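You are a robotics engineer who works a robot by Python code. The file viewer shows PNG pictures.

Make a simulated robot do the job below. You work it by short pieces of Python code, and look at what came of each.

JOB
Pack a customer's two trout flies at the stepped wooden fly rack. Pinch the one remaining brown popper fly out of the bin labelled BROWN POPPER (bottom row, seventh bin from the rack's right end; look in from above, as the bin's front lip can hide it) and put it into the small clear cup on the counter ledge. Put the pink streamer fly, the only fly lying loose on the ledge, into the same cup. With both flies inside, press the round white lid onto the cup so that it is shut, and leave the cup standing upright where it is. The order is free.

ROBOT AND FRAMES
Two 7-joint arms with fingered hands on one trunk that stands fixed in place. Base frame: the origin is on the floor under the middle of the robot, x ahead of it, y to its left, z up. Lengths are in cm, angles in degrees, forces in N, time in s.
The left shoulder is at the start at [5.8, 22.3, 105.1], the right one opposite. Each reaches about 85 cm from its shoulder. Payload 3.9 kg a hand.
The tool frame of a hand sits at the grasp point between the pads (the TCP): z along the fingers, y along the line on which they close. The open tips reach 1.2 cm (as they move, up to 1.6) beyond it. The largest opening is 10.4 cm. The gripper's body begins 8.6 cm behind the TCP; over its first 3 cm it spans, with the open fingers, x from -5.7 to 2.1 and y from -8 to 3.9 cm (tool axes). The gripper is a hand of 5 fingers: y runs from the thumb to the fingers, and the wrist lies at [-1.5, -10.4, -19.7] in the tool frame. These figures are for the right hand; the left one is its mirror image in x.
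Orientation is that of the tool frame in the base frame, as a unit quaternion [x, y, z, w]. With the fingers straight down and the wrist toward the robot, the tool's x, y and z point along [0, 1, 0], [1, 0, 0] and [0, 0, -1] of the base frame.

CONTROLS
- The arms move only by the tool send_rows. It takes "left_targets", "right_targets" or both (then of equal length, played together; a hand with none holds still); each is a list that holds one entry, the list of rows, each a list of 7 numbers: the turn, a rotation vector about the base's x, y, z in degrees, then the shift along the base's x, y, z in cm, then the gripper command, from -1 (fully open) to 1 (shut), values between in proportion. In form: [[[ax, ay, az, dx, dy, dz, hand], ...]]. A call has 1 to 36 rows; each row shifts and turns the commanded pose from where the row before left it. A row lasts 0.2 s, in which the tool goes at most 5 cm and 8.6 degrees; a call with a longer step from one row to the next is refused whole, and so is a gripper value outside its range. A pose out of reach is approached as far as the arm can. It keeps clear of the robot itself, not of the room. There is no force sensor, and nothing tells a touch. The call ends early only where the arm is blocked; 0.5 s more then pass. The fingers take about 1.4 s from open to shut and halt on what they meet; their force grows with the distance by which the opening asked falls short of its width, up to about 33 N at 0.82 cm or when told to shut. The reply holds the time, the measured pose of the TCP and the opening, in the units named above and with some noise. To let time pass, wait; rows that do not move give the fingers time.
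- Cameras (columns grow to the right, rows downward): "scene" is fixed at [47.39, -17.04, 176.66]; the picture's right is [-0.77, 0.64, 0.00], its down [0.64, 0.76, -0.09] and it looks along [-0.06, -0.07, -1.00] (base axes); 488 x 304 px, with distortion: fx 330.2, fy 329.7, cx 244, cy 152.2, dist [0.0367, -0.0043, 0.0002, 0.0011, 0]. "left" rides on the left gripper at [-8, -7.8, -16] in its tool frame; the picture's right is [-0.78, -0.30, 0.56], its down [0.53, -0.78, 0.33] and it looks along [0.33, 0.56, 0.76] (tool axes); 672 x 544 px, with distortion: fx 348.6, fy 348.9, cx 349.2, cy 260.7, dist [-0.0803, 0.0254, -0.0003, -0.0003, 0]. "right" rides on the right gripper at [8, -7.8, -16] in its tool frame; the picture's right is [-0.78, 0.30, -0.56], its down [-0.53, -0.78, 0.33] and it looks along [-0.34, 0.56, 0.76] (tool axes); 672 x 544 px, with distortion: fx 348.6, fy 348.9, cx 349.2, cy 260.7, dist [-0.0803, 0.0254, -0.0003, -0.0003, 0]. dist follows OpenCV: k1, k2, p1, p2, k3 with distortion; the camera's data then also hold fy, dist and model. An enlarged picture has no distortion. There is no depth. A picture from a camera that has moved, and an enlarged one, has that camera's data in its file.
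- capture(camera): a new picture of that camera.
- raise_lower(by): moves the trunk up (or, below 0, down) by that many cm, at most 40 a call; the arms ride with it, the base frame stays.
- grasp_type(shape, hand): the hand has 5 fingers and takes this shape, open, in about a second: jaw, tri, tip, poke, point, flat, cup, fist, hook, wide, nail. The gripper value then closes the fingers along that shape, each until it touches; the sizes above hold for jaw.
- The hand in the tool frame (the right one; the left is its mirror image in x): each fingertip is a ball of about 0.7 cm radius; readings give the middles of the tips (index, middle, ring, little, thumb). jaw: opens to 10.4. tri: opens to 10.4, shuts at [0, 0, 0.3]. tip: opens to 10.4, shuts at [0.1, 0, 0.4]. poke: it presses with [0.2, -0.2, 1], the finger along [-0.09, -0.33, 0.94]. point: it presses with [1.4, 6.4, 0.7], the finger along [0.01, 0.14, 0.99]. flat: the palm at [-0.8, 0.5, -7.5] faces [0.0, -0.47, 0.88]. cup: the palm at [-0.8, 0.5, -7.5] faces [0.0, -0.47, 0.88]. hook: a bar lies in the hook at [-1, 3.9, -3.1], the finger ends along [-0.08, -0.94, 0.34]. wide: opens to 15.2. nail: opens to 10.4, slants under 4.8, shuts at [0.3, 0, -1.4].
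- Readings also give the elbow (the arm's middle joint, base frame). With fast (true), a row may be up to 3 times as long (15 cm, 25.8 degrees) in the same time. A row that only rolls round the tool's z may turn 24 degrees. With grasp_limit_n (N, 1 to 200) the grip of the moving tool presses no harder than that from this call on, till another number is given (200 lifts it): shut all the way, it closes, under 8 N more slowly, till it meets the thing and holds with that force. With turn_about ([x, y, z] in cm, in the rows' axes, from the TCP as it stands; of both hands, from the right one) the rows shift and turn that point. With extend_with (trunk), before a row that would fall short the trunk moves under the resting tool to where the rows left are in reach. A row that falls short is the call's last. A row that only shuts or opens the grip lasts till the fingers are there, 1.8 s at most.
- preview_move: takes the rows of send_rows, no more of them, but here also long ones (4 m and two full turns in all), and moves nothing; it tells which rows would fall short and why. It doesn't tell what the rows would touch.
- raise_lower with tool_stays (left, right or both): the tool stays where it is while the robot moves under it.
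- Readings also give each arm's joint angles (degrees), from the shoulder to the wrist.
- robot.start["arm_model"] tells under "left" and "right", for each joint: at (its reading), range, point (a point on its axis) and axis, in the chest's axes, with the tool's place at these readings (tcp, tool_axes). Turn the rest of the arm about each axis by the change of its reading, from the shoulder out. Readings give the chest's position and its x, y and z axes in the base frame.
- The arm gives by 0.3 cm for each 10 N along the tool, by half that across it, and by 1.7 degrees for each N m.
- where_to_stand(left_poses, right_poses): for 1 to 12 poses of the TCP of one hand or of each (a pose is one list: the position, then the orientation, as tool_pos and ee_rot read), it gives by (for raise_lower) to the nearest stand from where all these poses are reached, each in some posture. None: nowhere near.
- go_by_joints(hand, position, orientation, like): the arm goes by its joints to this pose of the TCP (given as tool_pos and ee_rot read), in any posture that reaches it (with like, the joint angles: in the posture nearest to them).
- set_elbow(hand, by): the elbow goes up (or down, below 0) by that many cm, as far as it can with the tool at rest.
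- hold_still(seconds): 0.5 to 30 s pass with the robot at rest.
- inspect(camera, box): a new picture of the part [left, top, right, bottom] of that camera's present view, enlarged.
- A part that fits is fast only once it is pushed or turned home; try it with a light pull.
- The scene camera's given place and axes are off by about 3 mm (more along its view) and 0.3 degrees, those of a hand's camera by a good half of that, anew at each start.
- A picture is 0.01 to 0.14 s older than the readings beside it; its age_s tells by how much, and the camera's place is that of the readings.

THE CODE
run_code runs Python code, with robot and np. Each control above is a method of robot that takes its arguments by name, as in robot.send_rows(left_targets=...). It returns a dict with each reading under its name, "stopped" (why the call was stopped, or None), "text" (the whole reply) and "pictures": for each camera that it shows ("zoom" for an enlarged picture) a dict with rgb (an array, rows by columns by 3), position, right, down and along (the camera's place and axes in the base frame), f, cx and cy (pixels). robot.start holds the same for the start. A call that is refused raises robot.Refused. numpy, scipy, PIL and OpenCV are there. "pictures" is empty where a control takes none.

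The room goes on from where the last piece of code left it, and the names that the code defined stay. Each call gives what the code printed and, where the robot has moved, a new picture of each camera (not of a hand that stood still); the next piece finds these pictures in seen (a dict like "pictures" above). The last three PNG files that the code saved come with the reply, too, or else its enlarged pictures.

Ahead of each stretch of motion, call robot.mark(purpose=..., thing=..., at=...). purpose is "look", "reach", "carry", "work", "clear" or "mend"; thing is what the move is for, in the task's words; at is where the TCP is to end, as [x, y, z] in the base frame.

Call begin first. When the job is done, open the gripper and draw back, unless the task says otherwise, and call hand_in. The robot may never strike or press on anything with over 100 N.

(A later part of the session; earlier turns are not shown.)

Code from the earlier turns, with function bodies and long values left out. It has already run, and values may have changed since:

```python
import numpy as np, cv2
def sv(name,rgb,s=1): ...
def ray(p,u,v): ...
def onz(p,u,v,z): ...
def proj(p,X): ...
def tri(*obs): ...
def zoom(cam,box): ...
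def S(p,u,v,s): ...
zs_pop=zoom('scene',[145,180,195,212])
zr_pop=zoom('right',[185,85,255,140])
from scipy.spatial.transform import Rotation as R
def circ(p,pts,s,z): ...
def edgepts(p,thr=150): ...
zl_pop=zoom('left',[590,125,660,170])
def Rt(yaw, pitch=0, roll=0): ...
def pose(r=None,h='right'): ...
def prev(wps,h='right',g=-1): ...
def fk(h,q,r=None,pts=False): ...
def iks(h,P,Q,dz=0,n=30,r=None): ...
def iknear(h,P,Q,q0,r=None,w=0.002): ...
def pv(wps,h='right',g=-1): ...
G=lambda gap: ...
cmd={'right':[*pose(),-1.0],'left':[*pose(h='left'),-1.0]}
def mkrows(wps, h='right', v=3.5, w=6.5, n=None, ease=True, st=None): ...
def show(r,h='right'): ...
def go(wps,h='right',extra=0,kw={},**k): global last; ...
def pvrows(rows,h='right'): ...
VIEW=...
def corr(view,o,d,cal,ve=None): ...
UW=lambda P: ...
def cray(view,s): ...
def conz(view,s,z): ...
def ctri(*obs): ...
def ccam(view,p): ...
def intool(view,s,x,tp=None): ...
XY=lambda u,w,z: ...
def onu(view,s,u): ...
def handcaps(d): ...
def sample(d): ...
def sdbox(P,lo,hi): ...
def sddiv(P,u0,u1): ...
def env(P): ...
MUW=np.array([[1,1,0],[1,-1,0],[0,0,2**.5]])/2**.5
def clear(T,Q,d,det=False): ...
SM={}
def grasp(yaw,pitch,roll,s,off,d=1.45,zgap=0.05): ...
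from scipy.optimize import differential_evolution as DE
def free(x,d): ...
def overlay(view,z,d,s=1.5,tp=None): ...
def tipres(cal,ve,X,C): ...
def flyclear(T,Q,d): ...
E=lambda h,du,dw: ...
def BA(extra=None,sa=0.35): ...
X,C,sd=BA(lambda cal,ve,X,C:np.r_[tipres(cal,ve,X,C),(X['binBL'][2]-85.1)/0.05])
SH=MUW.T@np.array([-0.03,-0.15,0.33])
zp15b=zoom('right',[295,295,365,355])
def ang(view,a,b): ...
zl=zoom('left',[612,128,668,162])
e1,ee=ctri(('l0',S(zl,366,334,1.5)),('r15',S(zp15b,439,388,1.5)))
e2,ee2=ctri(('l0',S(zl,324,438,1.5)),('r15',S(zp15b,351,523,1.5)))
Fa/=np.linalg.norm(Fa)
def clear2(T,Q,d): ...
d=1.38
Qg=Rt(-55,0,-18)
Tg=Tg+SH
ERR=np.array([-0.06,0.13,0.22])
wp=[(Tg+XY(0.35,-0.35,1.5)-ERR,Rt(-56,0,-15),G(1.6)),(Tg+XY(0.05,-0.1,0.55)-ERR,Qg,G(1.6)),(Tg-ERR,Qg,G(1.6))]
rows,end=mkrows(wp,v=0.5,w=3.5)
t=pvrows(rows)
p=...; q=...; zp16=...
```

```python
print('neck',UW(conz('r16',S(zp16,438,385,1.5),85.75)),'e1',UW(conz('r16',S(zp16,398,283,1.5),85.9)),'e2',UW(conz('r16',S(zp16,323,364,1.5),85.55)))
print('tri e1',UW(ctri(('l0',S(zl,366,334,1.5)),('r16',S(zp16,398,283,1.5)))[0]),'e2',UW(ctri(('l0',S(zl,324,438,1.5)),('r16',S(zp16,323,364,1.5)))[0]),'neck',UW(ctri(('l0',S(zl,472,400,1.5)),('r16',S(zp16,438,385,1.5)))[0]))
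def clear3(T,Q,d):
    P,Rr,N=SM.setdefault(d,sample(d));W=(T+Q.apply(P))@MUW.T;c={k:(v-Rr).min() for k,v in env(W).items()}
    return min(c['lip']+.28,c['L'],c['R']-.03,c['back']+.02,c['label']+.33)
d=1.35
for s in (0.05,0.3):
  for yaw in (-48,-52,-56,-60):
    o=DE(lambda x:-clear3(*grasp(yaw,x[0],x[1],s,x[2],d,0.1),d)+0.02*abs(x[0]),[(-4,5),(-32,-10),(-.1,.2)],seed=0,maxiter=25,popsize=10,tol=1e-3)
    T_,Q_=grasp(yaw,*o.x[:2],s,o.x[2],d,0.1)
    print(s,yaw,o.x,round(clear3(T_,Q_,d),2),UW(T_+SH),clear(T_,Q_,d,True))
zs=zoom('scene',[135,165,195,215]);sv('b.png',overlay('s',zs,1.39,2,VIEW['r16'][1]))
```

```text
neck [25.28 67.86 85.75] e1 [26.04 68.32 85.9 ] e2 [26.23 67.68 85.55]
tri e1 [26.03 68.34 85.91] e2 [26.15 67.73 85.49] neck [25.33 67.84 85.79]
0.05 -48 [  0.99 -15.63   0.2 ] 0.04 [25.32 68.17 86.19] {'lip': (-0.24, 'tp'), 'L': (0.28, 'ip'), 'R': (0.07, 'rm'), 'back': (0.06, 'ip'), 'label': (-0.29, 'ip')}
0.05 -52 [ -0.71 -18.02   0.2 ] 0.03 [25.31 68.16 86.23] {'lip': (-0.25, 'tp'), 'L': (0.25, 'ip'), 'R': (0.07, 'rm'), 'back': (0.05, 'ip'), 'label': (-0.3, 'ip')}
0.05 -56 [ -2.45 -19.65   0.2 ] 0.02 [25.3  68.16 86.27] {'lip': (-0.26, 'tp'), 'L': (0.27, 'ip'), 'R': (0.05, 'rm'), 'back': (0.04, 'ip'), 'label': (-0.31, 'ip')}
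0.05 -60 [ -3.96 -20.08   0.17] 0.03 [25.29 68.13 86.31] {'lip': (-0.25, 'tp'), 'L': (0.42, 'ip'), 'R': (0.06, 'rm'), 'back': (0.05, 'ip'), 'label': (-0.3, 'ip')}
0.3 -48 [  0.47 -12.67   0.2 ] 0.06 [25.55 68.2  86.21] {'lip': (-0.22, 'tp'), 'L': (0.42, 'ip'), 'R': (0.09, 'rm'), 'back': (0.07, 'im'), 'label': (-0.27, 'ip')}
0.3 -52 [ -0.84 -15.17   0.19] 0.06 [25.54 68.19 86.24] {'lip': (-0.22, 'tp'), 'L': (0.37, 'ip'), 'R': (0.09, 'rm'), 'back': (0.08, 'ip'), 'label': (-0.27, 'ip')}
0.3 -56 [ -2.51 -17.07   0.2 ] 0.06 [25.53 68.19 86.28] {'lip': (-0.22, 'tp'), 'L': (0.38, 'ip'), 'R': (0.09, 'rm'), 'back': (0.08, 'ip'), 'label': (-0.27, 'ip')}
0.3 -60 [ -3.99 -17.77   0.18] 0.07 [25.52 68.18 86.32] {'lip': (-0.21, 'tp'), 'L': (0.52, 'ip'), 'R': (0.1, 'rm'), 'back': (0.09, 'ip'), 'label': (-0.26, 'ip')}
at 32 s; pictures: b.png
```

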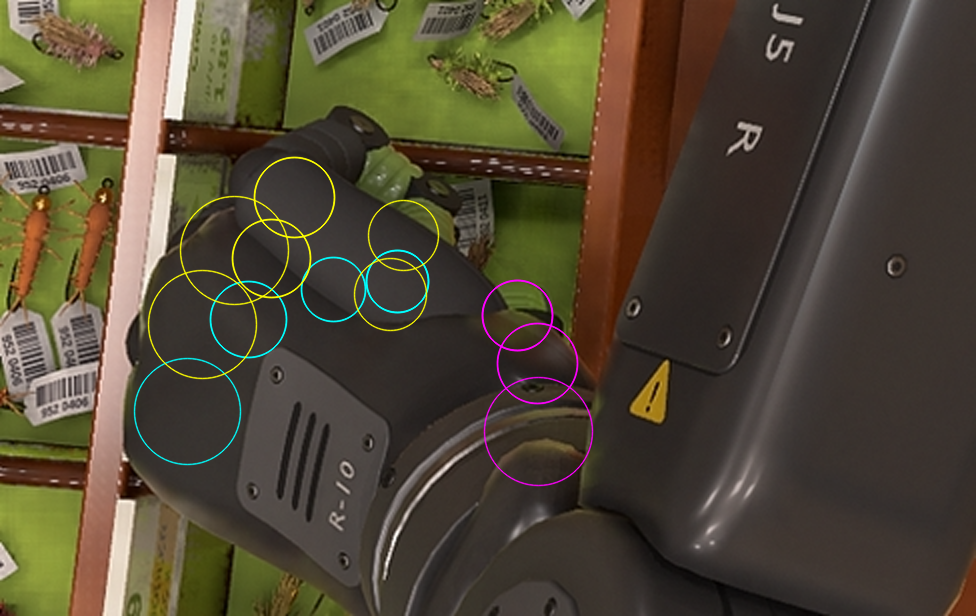

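```python
Qg=Rt(-51,-0.5,-18);Tg=XY(25.43,68.14,86.33)
print(clear(Tg-SH,Qg,1.4,True),flyclear(Tg-SH,Qg,1.4))
r=go([(Tg-ERR,Qg,G(1.3))],n=4)
r17=r;VIEW['r17']=('right',pose(r17));p,q=pose();print(UW(p-Tg),clear(p-SH,q,1.39,True))
for i in (0,4): print(UW(p+q.apply(r['right_fingertips'][i])))
zp17=zoom('right',[290,280,390,380]);sv('b.png',np.clip(zp17['rgb']*1.3,0,255),1.5)
```

```text
{'lip': (-0.29, 'tp'), 'L': (0.14, 'ip'), 'R': (0.23, 'rm'), 'back': (0.09, 'im'), 'label': (-0.26, 'ip')} [0.1  0.47]
t 33.5 stopped None pos [ 66.13 -30.27  86.3 ] err [-0.09  0.06  0.19] [-0.1  -0.41 -0.2 ] gap 1.41
 tips [[0.0, 1.37, 0.42], [-0.89, -0.43, -4.74], [-2.44, -0.66, -5.52], [-3.59, -0.89, -6.12], [0.09, -1.33, 0.27]] q [95.0, 23.8, -79.4, 57.8, 40.7, -104.5, 71.3] elbow [36.35, -33.57, 102.97] chest [2.16, -0.25, 105.8]
[-0.07  0.03 -0.03] {'lip': (-0.28, 'tp'), 'L': (0.24, 'ip'), 'R': (0.13, 'rm'), 'back': (0.09, 'im'), 'label': (-0.26, 'ip')}
[25.08 69.52 85.92]
[25.5  66.85 86.  ]
at 33 s; pictures: scene, right, b.png
```

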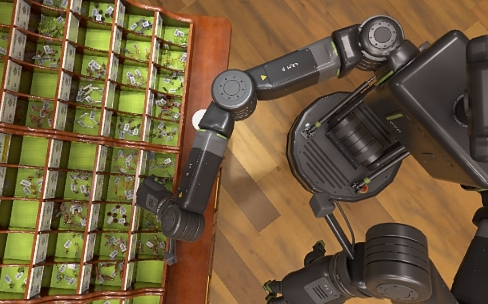

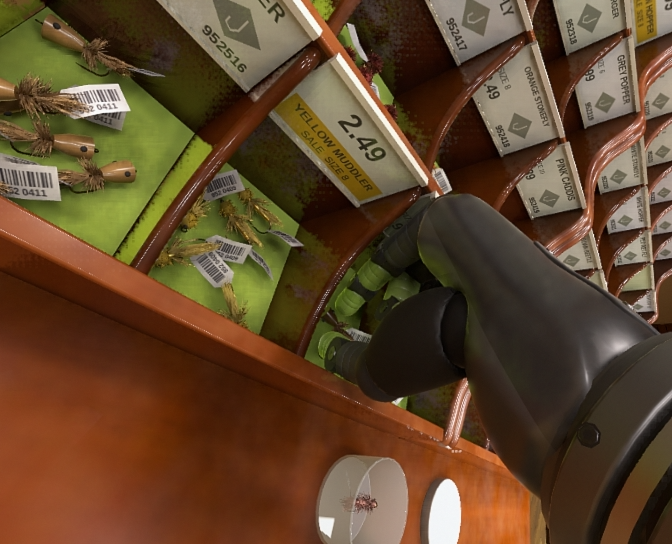

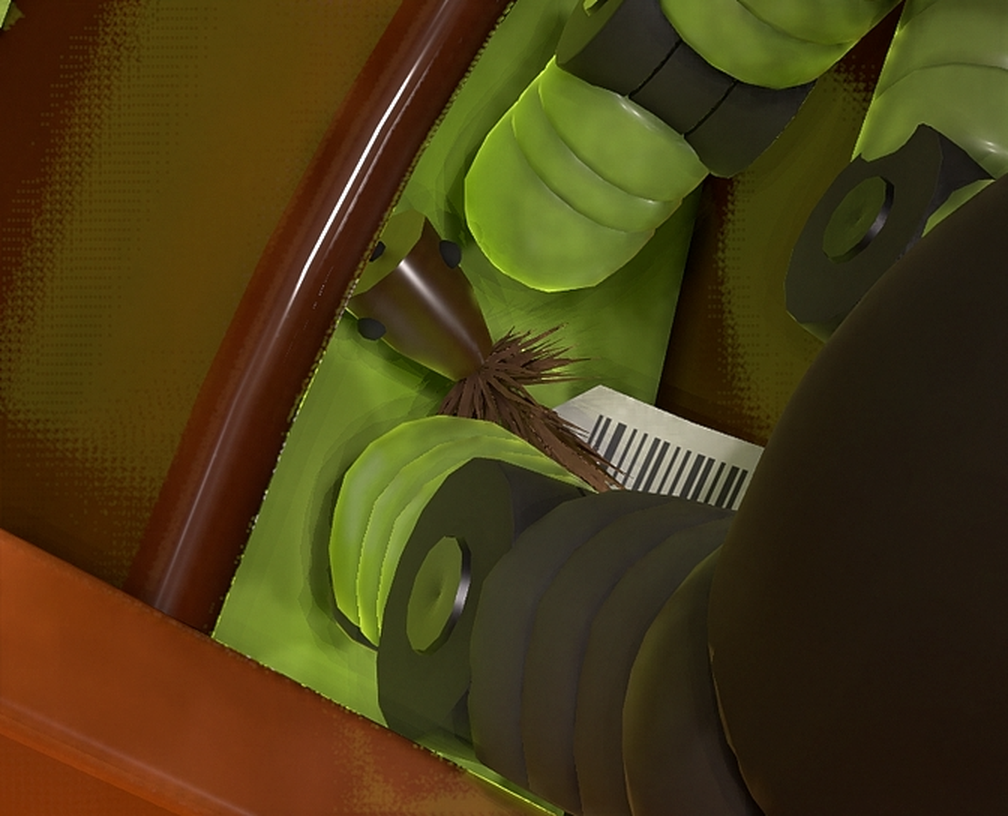

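```python
print('neck',UW(conz('r17',S(zp17,482,362,1.5),85.79)),'e1',UW(conz('r17',S(zp17,450,254,1.5),85.91)),'e2',UW(conz('r17',S(zp17,371,328,1.5),85.49)))
robot.mark(purpose='reach',thing='brown popper fly',at=list(map(float,Tg)))
r=robot.send_rows(right_targets=[[[0,0,0,0,0,0,1.0]]],grasp_limit_n=4);last=r;cmd['right'][2]=1.0;show(r)
r18=r;VIEW['r18']=('right',pose(r18));p,q=pose();print(UW(p))
for i in (0,4): print(UW(p+q.apply(r['right_fingertips'][i])))
zp18=zoom('right',[290,280,390,380]);sv('b.png',np.clip(zp18['rgb']*1.3,0,255),1.5)
```

```text
neck [25.33 68.23 85.79] e1 [26.02 68.73 85.91] e2 [26.16 68.13 85.49]
t 34.6 stopped None pos [ 66.15 -30.25  86.32] err [-0.07  0.08  0.21] [-0.17 -0.2  -0.21] gap 0.53
 tips [[0.1, 0.96, 0.37], [-0.93, -0.35, -5.18], [-2.54, -0.76, -5.98], [-3.61, -0.86, -6.62], [-0.02, -1.17, 0.34]] q [95.1, 23.7, -79.3, 57.6, 40.9, -104.5, 71.0] elbow [36.35, -33.57, 102.97] chest [2.18, -0.24, 105.8]
[25.39 68.17 86.32]
[25.26 69.12 85.95]
[25.39 66.99 85.99]
at 35 s; pictures: scene, right, b.png
```

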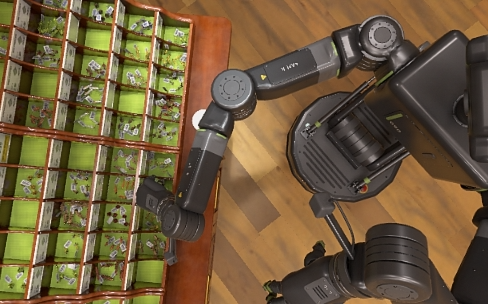

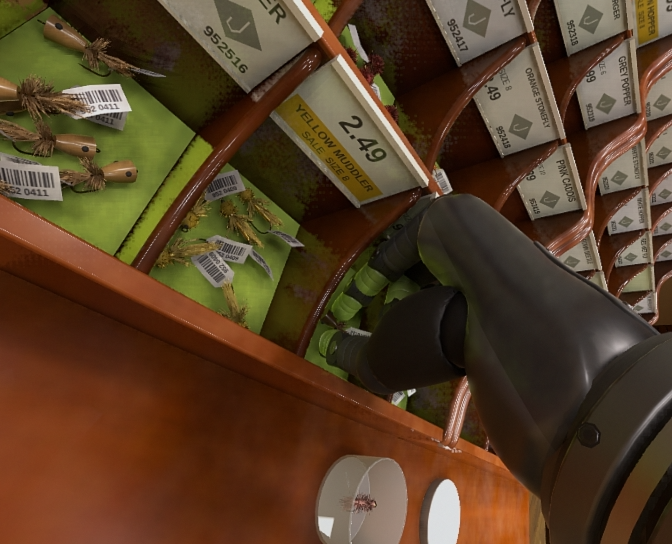

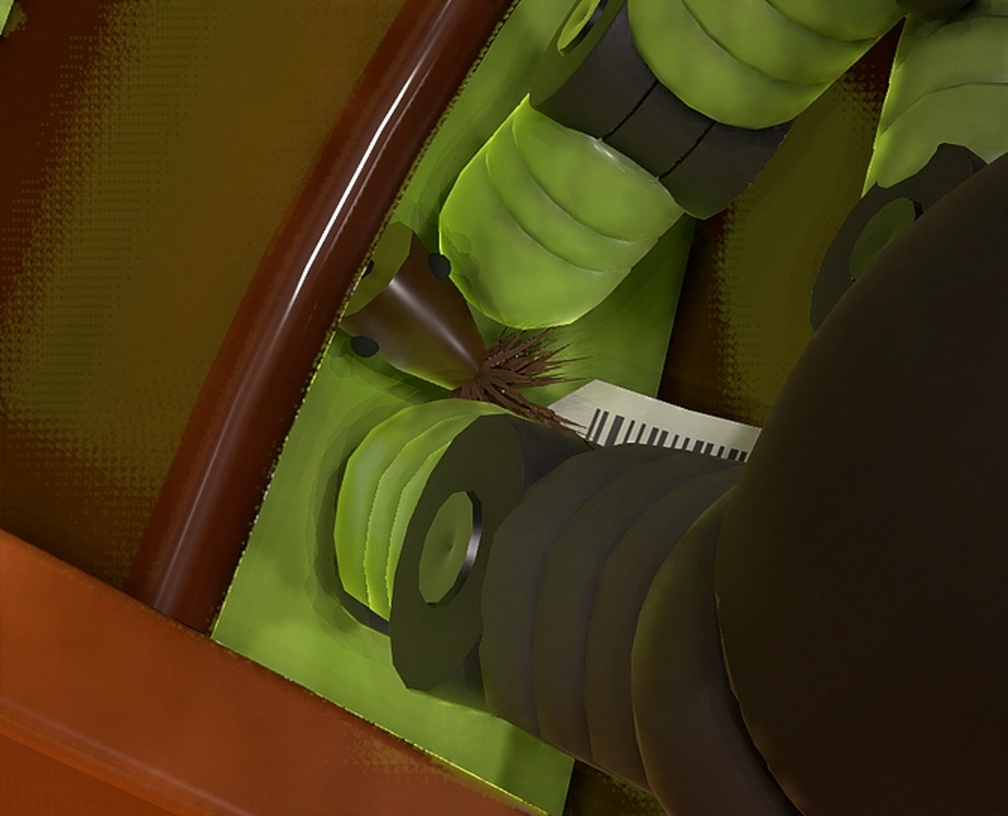

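```python
steps=[(0,0,.1),(0,-.02,.2),(0,-.05,.3),(0,-.08,.4),(0,-.1,.4)]
tot=XY(*np.sum(steps,0))
robot.mark(purpose='carry',thing='brown popper fly',at=list(map(float,cmd['right'][0]+tot)))
r=robot.send_rows(right_targets=[[[0,0,0,*map(float,XY(*s)),1.0] for s in steps]]);last=r;cmd['right'][0]=cmd['right'][0]+tot;show(r)
r19=r;VIEW['r19']=('right',pose(r19));p,q=pose();print(UW(p))
zp19=zoom('right',[290,280,390,380]);sv('b.png',np.clip(zp19['rgb']*1.3,0,255),1.5)
```

```text
t 36.0 stopped None pos [ 65.92 -30.06  87.66] err [-0.13  0.09  0.15] [-0.17 -0.2  -0.21] gap 0.53
 tips [[0.1, 0.96, 0.37], [-0.91, -0.25, -5.26], [-2.49, -0.68, -6.12], [-3.57, -0.7, -6.59], [-0.02, -1.17, 0.34]] q [96.1, 24.0, -78.8, 58.5, 41.0, -106.0, 70.5] elbow [36.43, -33.85, 103.91] chest [2.21, -0.25, 105.8]
[25.36 67.87 87.66]
at 36 s; pictures: scene, right, b.png
```

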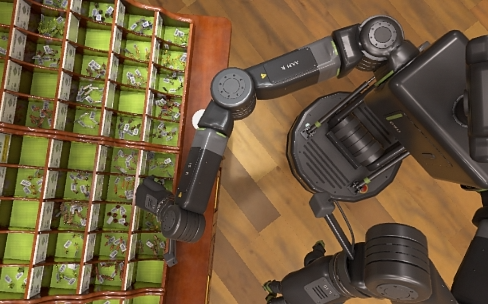

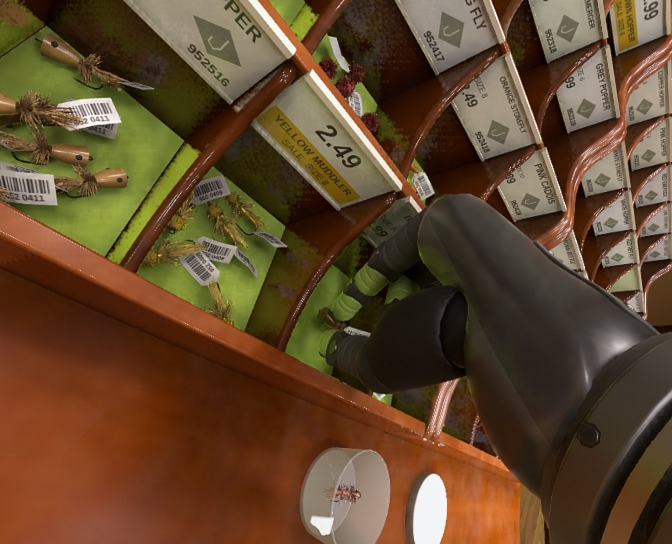

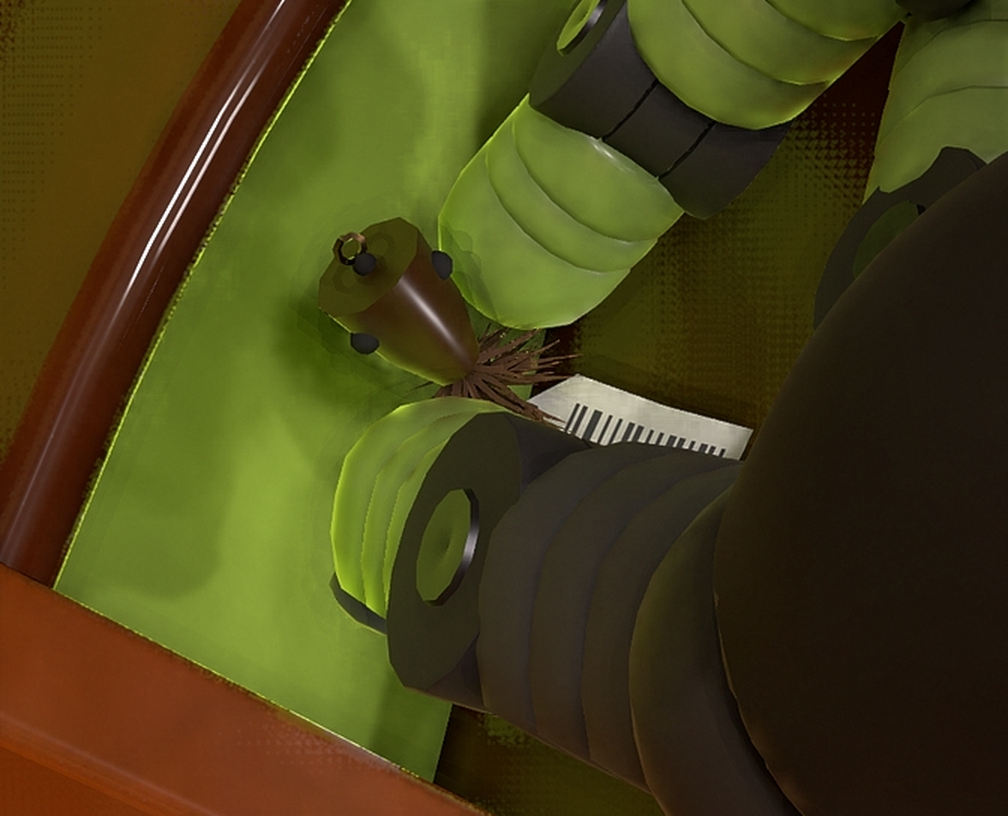

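```python
cup=C['rim'][:2].copy();print(C,UW(C['rim']))
Qc=Rt(-46,0,-15)
Tc=np.r_[cup,89.6]+XY(0.55,-0.35,0)
wp=[(XY(25.7,67.45,89.2)-ERR,Qg,None),(XY(25.6,66.3,91.3)-ERR,Qg,None),(XY(24.2,62.3,91.6)-ERR,Rt(-48,0,-16),None),(XY(20.3,59.5,90.7)-ERR,Qc,None),(Tc-ERR,Qc,None)]
rows,end=mkrows(wp,v=1.3,w=3.5)
p=cmd['right'][0]+ERR;q=cmd['right'][1]
for rw in rows:
    p=p+rw[3:6];q=R.from_rotvec(np.radians(rw[:3]))*q;print(UW(p),round(clear(p-SH,q,1.1),2))
t=pvrows(rows+[[0,0,0,0,0,-2.5,1.0]]);print(t)
if t.startswith('every'):
    robot.mark(purpose='carry',thing='brown popper fly',at=list(map(float,Tc)))
    r=go(wp,v=1.3,w=3.5)
    r20=r;VIEW['r20']=('right',pose(r20));p,q=pose();print(UW(p))
    za20=zoom('right',[250,240,430,420]);sv('a.png',za20['rgb'],1.5)
    zs20=zoom('scene',[150,135,230,205]);sv('b.png',zs20['rgb'],2)
```

```text
{'rim': array([ 55.22, -28.94,  86.41,   2.85]), 'lid': array([ 45.23, -38.23,  84.35,   3.17])} [18.58 59.51 86.41]
[25.54 67.76 88.23] 0.2
[25.7  67.45 89.19] 0.54
[25.72 66.92 90.57] 1.11
[25.58 66.18 91.32] 1.98
[25.37 65.03 91.47] 2.34
[24.97 63.63 91.56] 2.5
[24.32 62.44 91.6 ] 2.59
[23.4  61.57 91.55] 2.8
[22.32 60.75 91.36] 3.02
[21.22 60.03 91.05] 3.28
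[20.24 59.47 90.67] 3.34
[19.5  59.23 90.02] 3.02
[19.13 59.16 89.6 ] 2.8
every row is in reach
t 39.1 stopped None pos [ 55.27 -28.28  89.63] err [-0.15  0.16  0.25] [-0.13 -0.07 -0.16] gap 0.0
 tips [[0.04, 0.46, 0.4], [-0.87, -0.32, -5.58], [-2.58, -0.5, -6.32], [-3.6, -0.68, -6.84], [-0.01, -0.53, 0.3]] q [112.1, 40.0, -99.7, 96.4, 64.1, -106.7, 92.0] elbow [31.63, -41.88, 110.35] chest [2.11, -0.03, 105.59]
[19.08 59.08 89.63]
at 39 s; pictures: scene, right, a.png, b.png
```

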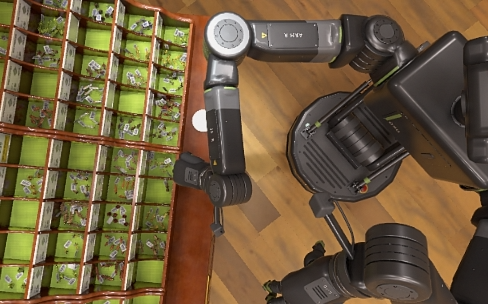

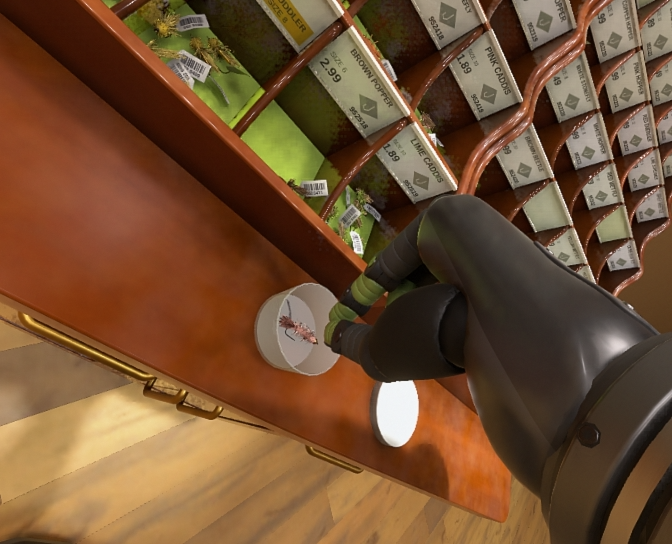

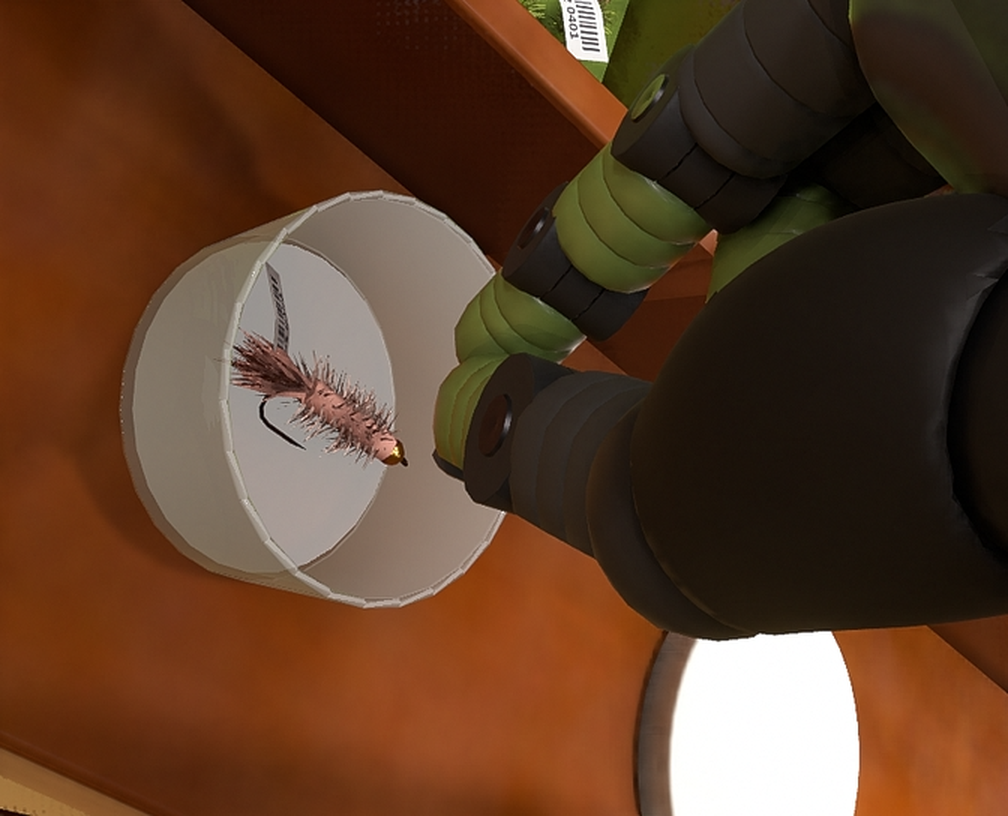

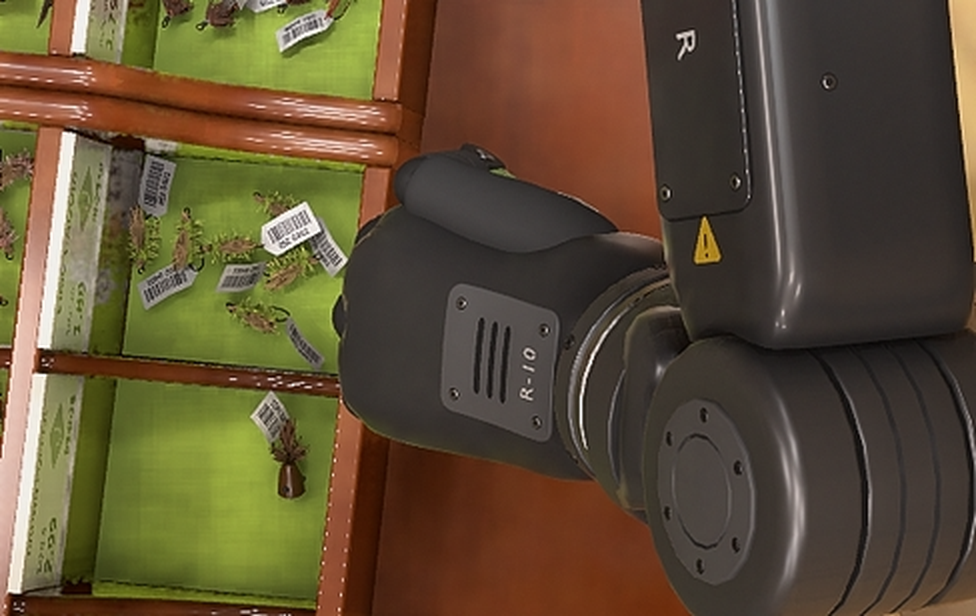

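```python
zs21=zoom('scene',[152,176,182,196]);sv('a.png',np.clip(zs21['rgb']*1.2,0,255),2)
zl21=zoom('left',[612,128,672,170]);sv('b.png',np.clip(zl21['rgb']*1.3,0,255),1.5)
zr21=zoom('right',[270,160,340,220]);sv('c.png',np.clip(zr21['rgb']*1.2,0,255),1.5)
```

```text
at 39 s; pictures: a.png, b.png, c.png
```

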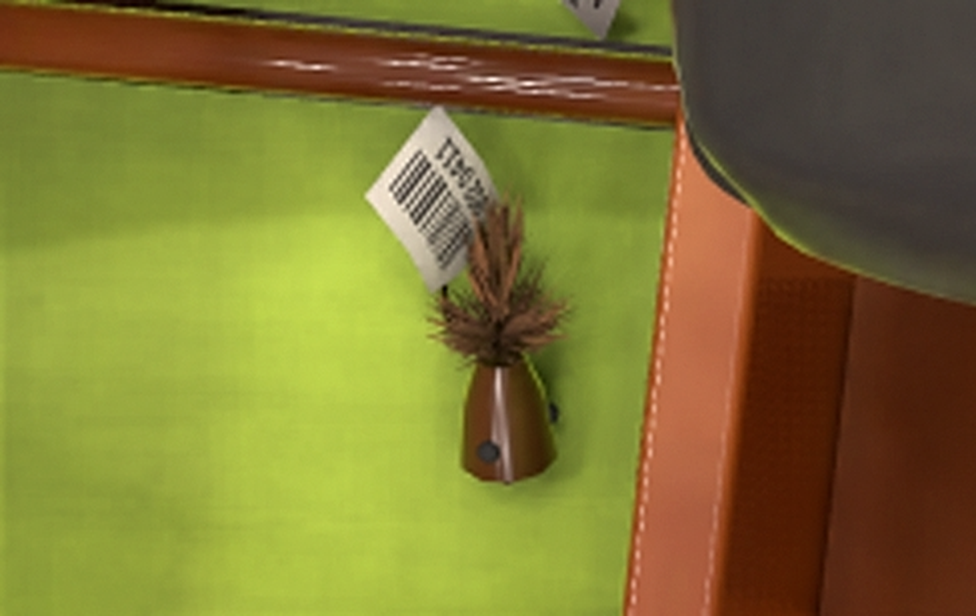

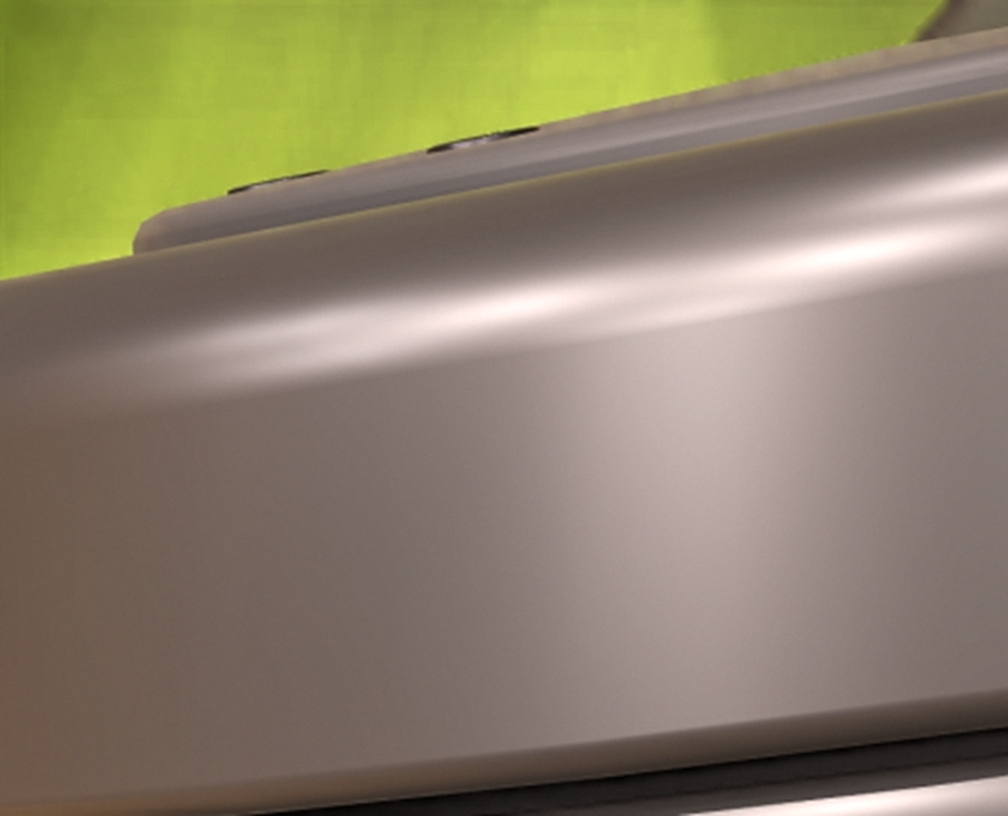

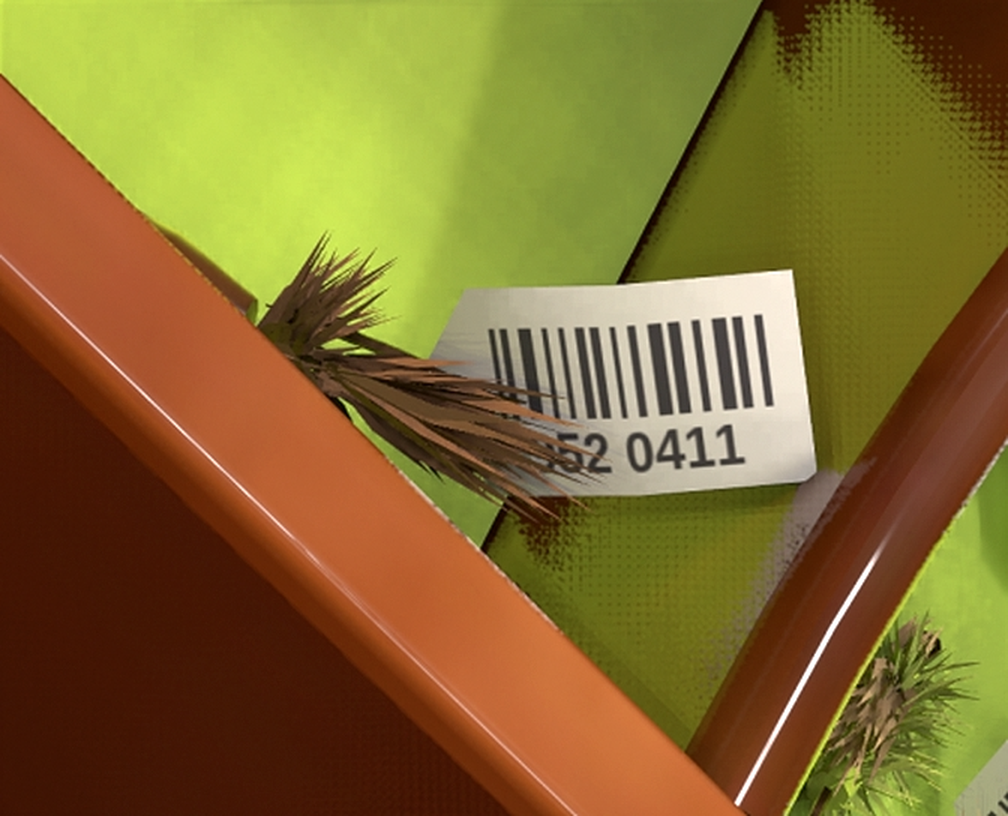

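```python
for n,a,b in [('tagA',(366,196),(792,269)),('tagB',(438,106),(817,482)),('tagS',(434,291),(465,289)),('tail',(503,208),(575,465)),('collar',(497,338),(300,350))]:
    W,e=ctri(('s',S(zs21,*a,2)),('r20',S(zr21,*b,1.5)));print(n,UW(W),e)
for n,a,z in [('neck',(499,365),85.7),('front',(509,470),85.5),('e1',(488,452),85.95),('e2',(553,412),85.3),('lip',(655,350),88.05)]:
    print(n,UW(conz('s',S(zs21,*a,2),z)))
print('orig');
for k in ['ptagA','ptagB','peye1','peye2','pneck']: print(k,UW(X[k]))
# fly pose in the pinch, r18 and r19
for v,z,e1_,e2_,nk,ts in (('r18',zp18,(438,266),(364,346),(478,372),(594,380)),('r19',zp19,(441,264),(364,342),(472,372),(578,374))):
    p,q=VIEW[v][1];print(v,[intool(v,S(z,*a,1.5),x) for a,x in ((e1_,.7),(e2_,.7),(nk,-0.1))])
```

```text
tagA [23.28 67.4  88.36] [0.04, 0.04]
tagB [22.45 66.95 87.96] [0.06, 0.06]
tagS [24.09 67.06 86.99] [0.03, 0.03]
tail [23.31 66.46 87.32] [0.03, 0.03]
collar [24.45 66.58 86.38] [0.06, 0.06]
neck [24.75 66.73 85.7 ]
front [25.67 66.58 85.5 ]
e1 [25.51 66.68 85.95]
e2 [25.13 66.29 85.3 ]
lip [24.42 64.86 88.05]
orig
ptagA [25.1  67.19 86.58]
ptagB [25.13 66.24 86.13]
peye1 [28.11 68.38 85.82]
peye2 [28.42 67.82 85.45]
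pneck [27.54 67.67 85.69]
r18 [array([0.7 , 0.54, 0.52]), array([0.7 , 0.06, 1.24]), array([-0.1 ,  0.22,  0.99])]
r19 [array([0.7 , 0.27, 0.32]), array([ 0.7 , -0.18,  1.1 ]), array([-0.1 , -0.03,  0.93])]
at 39 s; pictures: none, as the robot has not moved
```

```python
TA=np.array([23.28,67.4,88.36]);TB=np.array([22.45,66.95,87.96]);TS=np.array([24.09,67.06,86.99])
def tagclear(W,r_):
    a=TB-TA;b=TS-TA;la,lb=np.linalg.norm(a),np.linalg.norm(b)
    g=np.array([TA+a*i+b*j for i in np.linspace(0,1,9) for j in np.linspace(0,1,13)])
    dd=np.linalg.norm(g-W,axis=1);k=dd.argmin();return round(dd[k]-r_,2),(round(k//13/8*la,2),round(k%13/12*lb,2))
def tailclear(W,r_):
    a=np.array([25.3,66.67,85.66]);b=np.array([23.6,66.5,87.08]);t=np.clip((W-a)@(b-a)/((b-a)@(b-a)),0,1);return round(np.linalg.norm(W-a-t*(b-a))-r_-.38,2)
def rep(T,Q,d):
    th=MUW@(T+Q.apply([0,-d-.08,.3]));ix=MUW@(T+Q.apply([0,d-.08,.4]))
    print(' d',d,clear(T-SH,Q,d,True),'thumb',th,tagclear(th,.75),tailclear(th,.75),'index',ix,tagclear(ix,.7))
for yaw,pit,rol,Pp in [(-48,10,-8,[23.3,67.17,87.88]),(-50,12,-10,[23.35,67.15,87.8]),(-50,8,0,[23.35,67.15,87.8])]:
    Q_=Rt(yaw,pit,rol);T_=MUW.T@np.array(Pp)-Q_.apply([0,-.06,.35]);print(yaw,pit,rol,UW(T_));rep(T_,Q_,1.12);rep(T_,Q_,0.75)
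Qg=Rt(-49,10,-6);Tg=MUW.T@np.array([23.35,67.16,87.83])-Qg.apply([0,-.06,.35])
wp=[(XY(20.6,61.5,91.4)-ERR,Rt(-47,3,-12),G(0.6)),(XY(23.2,66.2,91.6)-ERR,Qg,G(0.9)),(Tg+XY(0.1,0.3,1.9)-ERR,Qg,G(0.9))]
rows,end=mkrows(wp,v=1.8,w=4)
p=cmd['right'][0]+ERR;q=cmd['right'][1]
for rw in rows:
    p=p+rw[3:6];q=R.from_rotvec(np.radians(rw[:3]))*q;print(UW(p),round(clear(p-SH,q,1.12),2))
print(pvrows(rows+[[0,0,0,-.3,0.15,-2,G(.9)]]))
```

```text
-48 10 -8 [23.34 67.29 88.21]
 d 1.12 {'lip': (0.3, 'td'), 'L': (3.33, 'ip'), 'R': (-0.89, 'mm'), 'back': (0.2, 'ip'), 'label': (-0.15, 'ip')} thumb [23.37 66.06 88.13] (np.float64(0.36), (np.float64(0.64), np.float64(0.54))) 0.03 index [23.24 68.24 87.64] (np.float64(0.33), (np.float64(0.0), np.float64(0.41)))
 d 0.75 {'lip': (0.6, 'td'), 'L': (3.33, 'ip'), 'R': (-0.89, 'mm'), 'back': (0.25, 'ip'), 'label': (-0.09, 'ip')} thumb [23.35 66.42 88.06] (np.float64(0.01), (np.float64(0.51), np.float64(0.54))) -0.11 index [23.26 67.88 87.7 ] (np.float64(-0.02), (np.float64(0.0), np.float64(0.41)))
-50 12 -10 [23.4  67.29 88.12]
 d 1.12 {'lip': (0.3, 'td'), 'L': (3.03, 'ip'), 'R': (-0.86, 'mm'), 'back': (-0.1, 'ip'), 'label': (-0.45, 'ip')} thumb [23.45 66.05 88.09] (np.float64(0.38), (np.float64(0.51), np.float64(0.54))) -0.02 index [23.25 68.21 87.52] (np.float64(0.34), (np.float64(0.0), np.float64(0.54)))
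 d 0.75 {'lip': (0.59, 'td'), 'L': (3.03, 'ip'), 'R': (-0.86, 'mm'), 'back': (-0.06, 'ip'), 'label': (-0.41, 'ip')} thumb [23.42 66.41 88.01] (np.float64(0.02), (np.float64(0.38), np.float64(0.54))) -0.18 index [23.28 67.85 87.6 ] (np.float64(-0.01), (np.float64(0.13), np.float64(0.54)))
-50 8 0 [23.34 67.26 88.14]
 d 1.12 {'lip': (0.22, 'td'), 'L': (4.43, 'ip'), 'R': (-0.86, 'mm'), 'back': (0.43, 'ip'), 'label': (0.07, 'ip')} thumb [23.45 66.03 88.01] (np.float64(0.36), (np.float64(0.64), np.float64(0.68))) -0.08 index [23.26 68.23 87.6 ] (np.float64(0.33), (np.float64(0.0), np.float64(0.41)))
 d 0.75 {'lip': (0.51, 'td'), 'L': (4.44, 'ip'), 'R': (-0.86, 'mm'), 'back': (0.49, 'ip'), 'label': (0.14, 'ip')} thumb [23.42 66.4  87.96] (np.float64(0.01), (np.float64(0.51), np.float64(0.54))) -0.23 index [23.29 67.86 87.65] (np.float64(-0.02), (np.float64(0.0), np.float64(0.54)))
[19.42 59.6  90.1 ] 2.79
[20.02 60.54 90.99] 2.86
[20.79 61.82 91.43] 2.53
[21.71 63.32 91.53] 2.31
[22.6  64.88 91.58] 2.19
[23.22 66.25 91.6 ] 1.48
[23.44 67.16 90.73] 0.41
[23.48 67.58 90.06] -0.13
every row is in reach
at 39 s; pictures: scene
```

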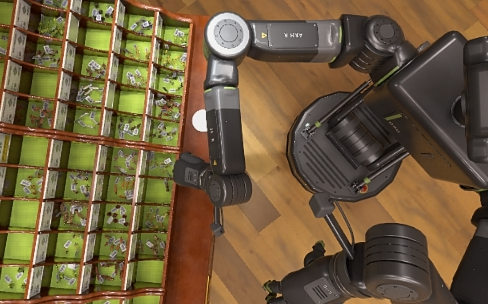

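```python
def clear4(T,Q,d):
    P,Rr,N=SM.setdefault(d,sample(d));W=(T+Q.apply(P))@MUW.T;ev=env(W);m=np.isin(N,['it','id'])
    c={k:(v-Rr).min() for k,v in ev.items()}
    return min(c['lip']+.15,c['L'],(ev['R']-Rr)[~m].min()-.05,(ev['R']-Rr)[m].min()+.12,c['back']+.02,c['label']+.25)
for Pp in ([23.33,67.16,87.85],[23.42,67.14,87.73]):
 for yaw in (-42,-46,-50):
  for pit in (5,9,12):
    b=max((clear4(MUW.T@np.array(Pp)-Rt(yaw,pit,ro).apply([0,-.06,.35])-SH,Rt(yaw,pit,ro),1.12),ro) for ro in range(-40,0,2))
    Q_=Rt(yaw,pit,b[1]);T_=MUW.T@np.array(Pp)-Q_.apply([0,-.06,.35])
    print(Pp,yaw,pit,b[1],round(b[0],2),clear(T_-SH,Q_,1.12,True))
```

```text
[23.33, 67.16, 87.85] -42 5 -40 -0.03 {'lip': (0.04, 'td'), 'L': (0.35, 'ip'), 'R': (0.02, 'tt'), 'back': (0.98, 'mp'), 'label': (0.63, 'mp')}
[23.33, 67.16, 87.85] -42 9 -38 -0.04 {'lip': (0.16, 'td'), 'L': (0.13, 'ip'), 'R': (0.01, 'tt'), 'back': (0.55, 'mp'), 'label': (0.2, 'mp')}
[23.33, 67.16, 87.85] -42 12 -36 -0.04 {'lip': (0.24, 'td'), 'L': (-0.01, 'ip'), 'R': (0.01, 'tt'), 'back': (0.23, 'mp'), 'label': (-0.12, 'mp')}
[23.33, 67.16, 87.85] -46 5 -40 0.04 {'lip': (0.07, 'td'), 'L': (0.2, 'ip'), 'R': (0.09, 'tt'), 'back': (0.71, 'ip'), 'label': (0.36, 'ip')}
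[23.33, 67.16, 87.85] -46 9 -36 0.04 {'lip': (0.19, 'td'), 'L': (0.2, 'ip'), 'R': (0.09, 'tt'), 'back': (0.31, 'ip'), 'label': (-0.04, 'ip')}
[23.33, 67.16, 87.85] -46 12 -34 -0.09 {'lip': (0.27, 'td'), 'L': (0.07, 'ip'), 'R': (0.07, 'rm'), 'back': (0.01, 'mp'), 'label': (-0.34, 'mp')}
[23.33, 67.16, 87.85] -50 5 -38 0.12 {'lip': (0.12, 'td'), 'L': (0.29, 'ip'), 'R': (0.04, 'it'), 'back': (0.34, 'ip'), 'label': (-0.01, 'ip')}
[23.33, 67.16, 87.85] -50 9 -26 -0.05 {'lip': (0.25, 'td'), 'L': (1.24, 'ip'), 'R': (0.04, 'it'), 'back': (0.05, 'ip'), 'label': (-0.3, 'ip')}
[23.33, 67.16, 87.85] -50 12 -20 -0.32 {'lip': (0.32, 'td'), 'L': (1.78, 'ip'), 'R': (-0.27, 'mm'), 'back': (-0.19, 'ip'), 'label': (-0.52, 'ip')}
[23.42, 67.14, 87.73] -42 5 -40 0.06 {'lip': (-0.05, 'td'), 'L': (0.25, 'ip'), 'R': (0.11, 'tt'), 'back': (0.98, 'mp'), 'label': (0.63, 'mp')}
[23.42, 67.14, 87.73] -42 9 -36 0.05 {'lip': (0.08, 'td'), 'L': (0.18, 'ip'), 'R': (0.1, 'tt'), 'back': (0.54, 'mp'), 'label': (0.19, 'mp')}
[23.42, 67.14, 87.73] -42 12 -34 0.05 {'lip': (0.17, 'td'), 'L': (0.05, 'ip'), 'R': (0.1, 'tt'), 'back': (0.22, 'mp'), 'label': (-0.13, 'mp')}
[23.42, 67.14, 87.73] -46 5 -38 0.13 {'lip': (-0.0, 'td'), 'L': (0.28, 'ip'), 'R': (0.18, 'tt'), 'back': (0.72, 'ip'), 'label': (0.37, 'ip')}
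[23.42, 67.14, 87.73] -46 9 -34 0.13 {'lip': (0.13, 'td'), 'L': (0.28, 'ip'), 'R': (0.18, 'tt'), 'back': (0.31, 'ip'), 'label': (-0.04, 'ip')}
[23.42, 67.14, 87.73] -46 12 -34 -0.08 {'lip': (0.19, 'td'), 'L': (-0.03, 'ip'), 'R': (0.09, 'rm'), 'back': (0.02, 'mp'), 'label': (-0.33, 'mp')}
[23.42, 67.14, 87.73] -50 5 -32 0.21 {'lip': (0.06, 'td'), 'L': (0.8, 'ip'), 'R': (0.13, 'it'), 'back': (0.41, 'ip'), 'label': (0.06, 'ip')}
[23.42, 67.14, 87.73] -50 9 -24 -0.03 {'lip': (0.18, 'td'), 'L': (1.37, 'ip'), 'R': (0.08, 'mm'), 'back': (0.07, 'ip'), 'label': (-0.28, 'ip')}
[23.42, 67.14, 87.73] -50 12 -20 -0.31 {'lip': (0.25, 'td'), 'L': (1.67, 'ip'), 'R': (-0.23, 'rm'), 'back': (-0.21, 'ip'), 'label': (-0.56, 'ip')}
at 39 s; pictures: none, as the robot has not moved
```

```python
Qg=Rt(-48,7,-29);Pp=np.array([23.36,67.12,87.78]);Tg=MUW.T@Pp-Qg.apply([0,-.06,.35]);rep(Tg,Qg,1.2);rep(Tg,Qg,.75)
ERR=np.array([-0.11,0.11,0.2])
wp=[(XY(21,61.8,91.2)-ERR,Rt(-47,3,-20),G(0.7)),(XY(24,66.0,91.0)-ERR,Rt(-48,6,-28),G(1.1)),(Tg+XY(0.7,0.1,1.6)-ERR,Qg,G(1.1))]
rows,end=mkrows(wp,v=1.8,w=4)
p=cmd['right'][0]+ERR;q=cmd['right'][1]
for rw in rows:
    p=p+rw[3:6];q=R.from_rotvec(np.radians(rw[:3]))*q;print(UW(p),round(clear(p-SH,q,1.2),2))
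rep(p,q,1.2)
t=pvrows(rows+[[0,0,0,-.5,-.5,-1.7,G(1.1)]]);print(t)
if t.startswith('every'):
    robot.mark(purpose='mend',thing='brown popper fly',at=list(map(float,Tg)))
    r=go(wp,v=1.8,w=4)
    r22=r;VIEW['r22']=('right',pose(r22));p,q=pose();print(UW(p-Tg))
    zp22=zoom('right',[280,275,390,385]);sv('a.png',np.clip(zp22['rgb']*1.3,0,255),1.5)
    zs22=zoom('scene',[145,172,190,202]);sv('b.png',zs22['rgb'],2)
```

```text
d 1.2 {'lip': (0.06, 'td'), 'L': (1.02, 'ip'), 'R': (0.1, 'it'), 'back': (0.4, 'ip'), 'label': (0.04, 'ip')} thumb [23.45 65.92 87.97] (np.float64(0.45), (np.float64(0.64), np.float64(0.68))) -0.05 index [23.27 68.28 87.59] (np.float64(0.38), (np.float64(0.0), np.float64(0.41)))
 d 0.75 {'lip': (0.39, 'td'), 'L': (1.02, 'ip'), 'R': (0.13, 'it'), 'back': (0.42, 'ip'), 'label': (0.07, 'ip')} thumb [23.42 66.36 87.92] (np.float64(0.03), (np.float64(0.51), np.float64(0.68))) -0.26 index [23.3  67.84 87.65] (np.float64(-0.04), (np.float64(0.0), np.float64(0.54)))
[19.42 59.61 90.01] 2.66
[20.11 60.57 90.77] 2.63
[21.01 61.82 91.2 ] 2.3
[22.06 63.2  91.18] 2.0
[23.15 64.63 91.12] 1.88
[23.96 65.92 91.01] 1.75
[24.21 66.86 90.29] 0.74
[24.22 67.33 89.68] 0.17
 d 1.2 {'lip': (1.09, 'tt'), 'L': (1.38, 'ip'), 'R': (0.83, 'it'), 'back': (0.52, 'ip'), 'label': (0.17, 'ip')} thumb [24.15 66.02 89.57] (np.float64(1.28), (np.float64(0.0), np.float64(0.0))) 1.47 index [23.97 68.38 89.19] (np.float64(0.76), (np.float64(0.0), np.float64(0.0)))
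every row is in reach
t 41.2 stopped None pos [ 64.78 -30.49  89.74] err [-0.07  0.1   0.26] [ 0.12 -0.01 -0.21] gap 1.14
 tips [[0.11, 1.16, 0.42], [-0.94, -0.39, -4.68], [-2.53, -0.86, -5.52], [-3.6, -0.92, -6.16], [-0.01, -1.27, 0.29]] q [107.9, 18.1, -102.8, 45.6, 65.2, -102.3, 59.6] elbow [37.39, -30.75, 109.29] chest [2.15, -0.07, 105.73]
[0.72 0.14 1.66]
at 41 s; pictures: scene, right, a.png, b.png
```

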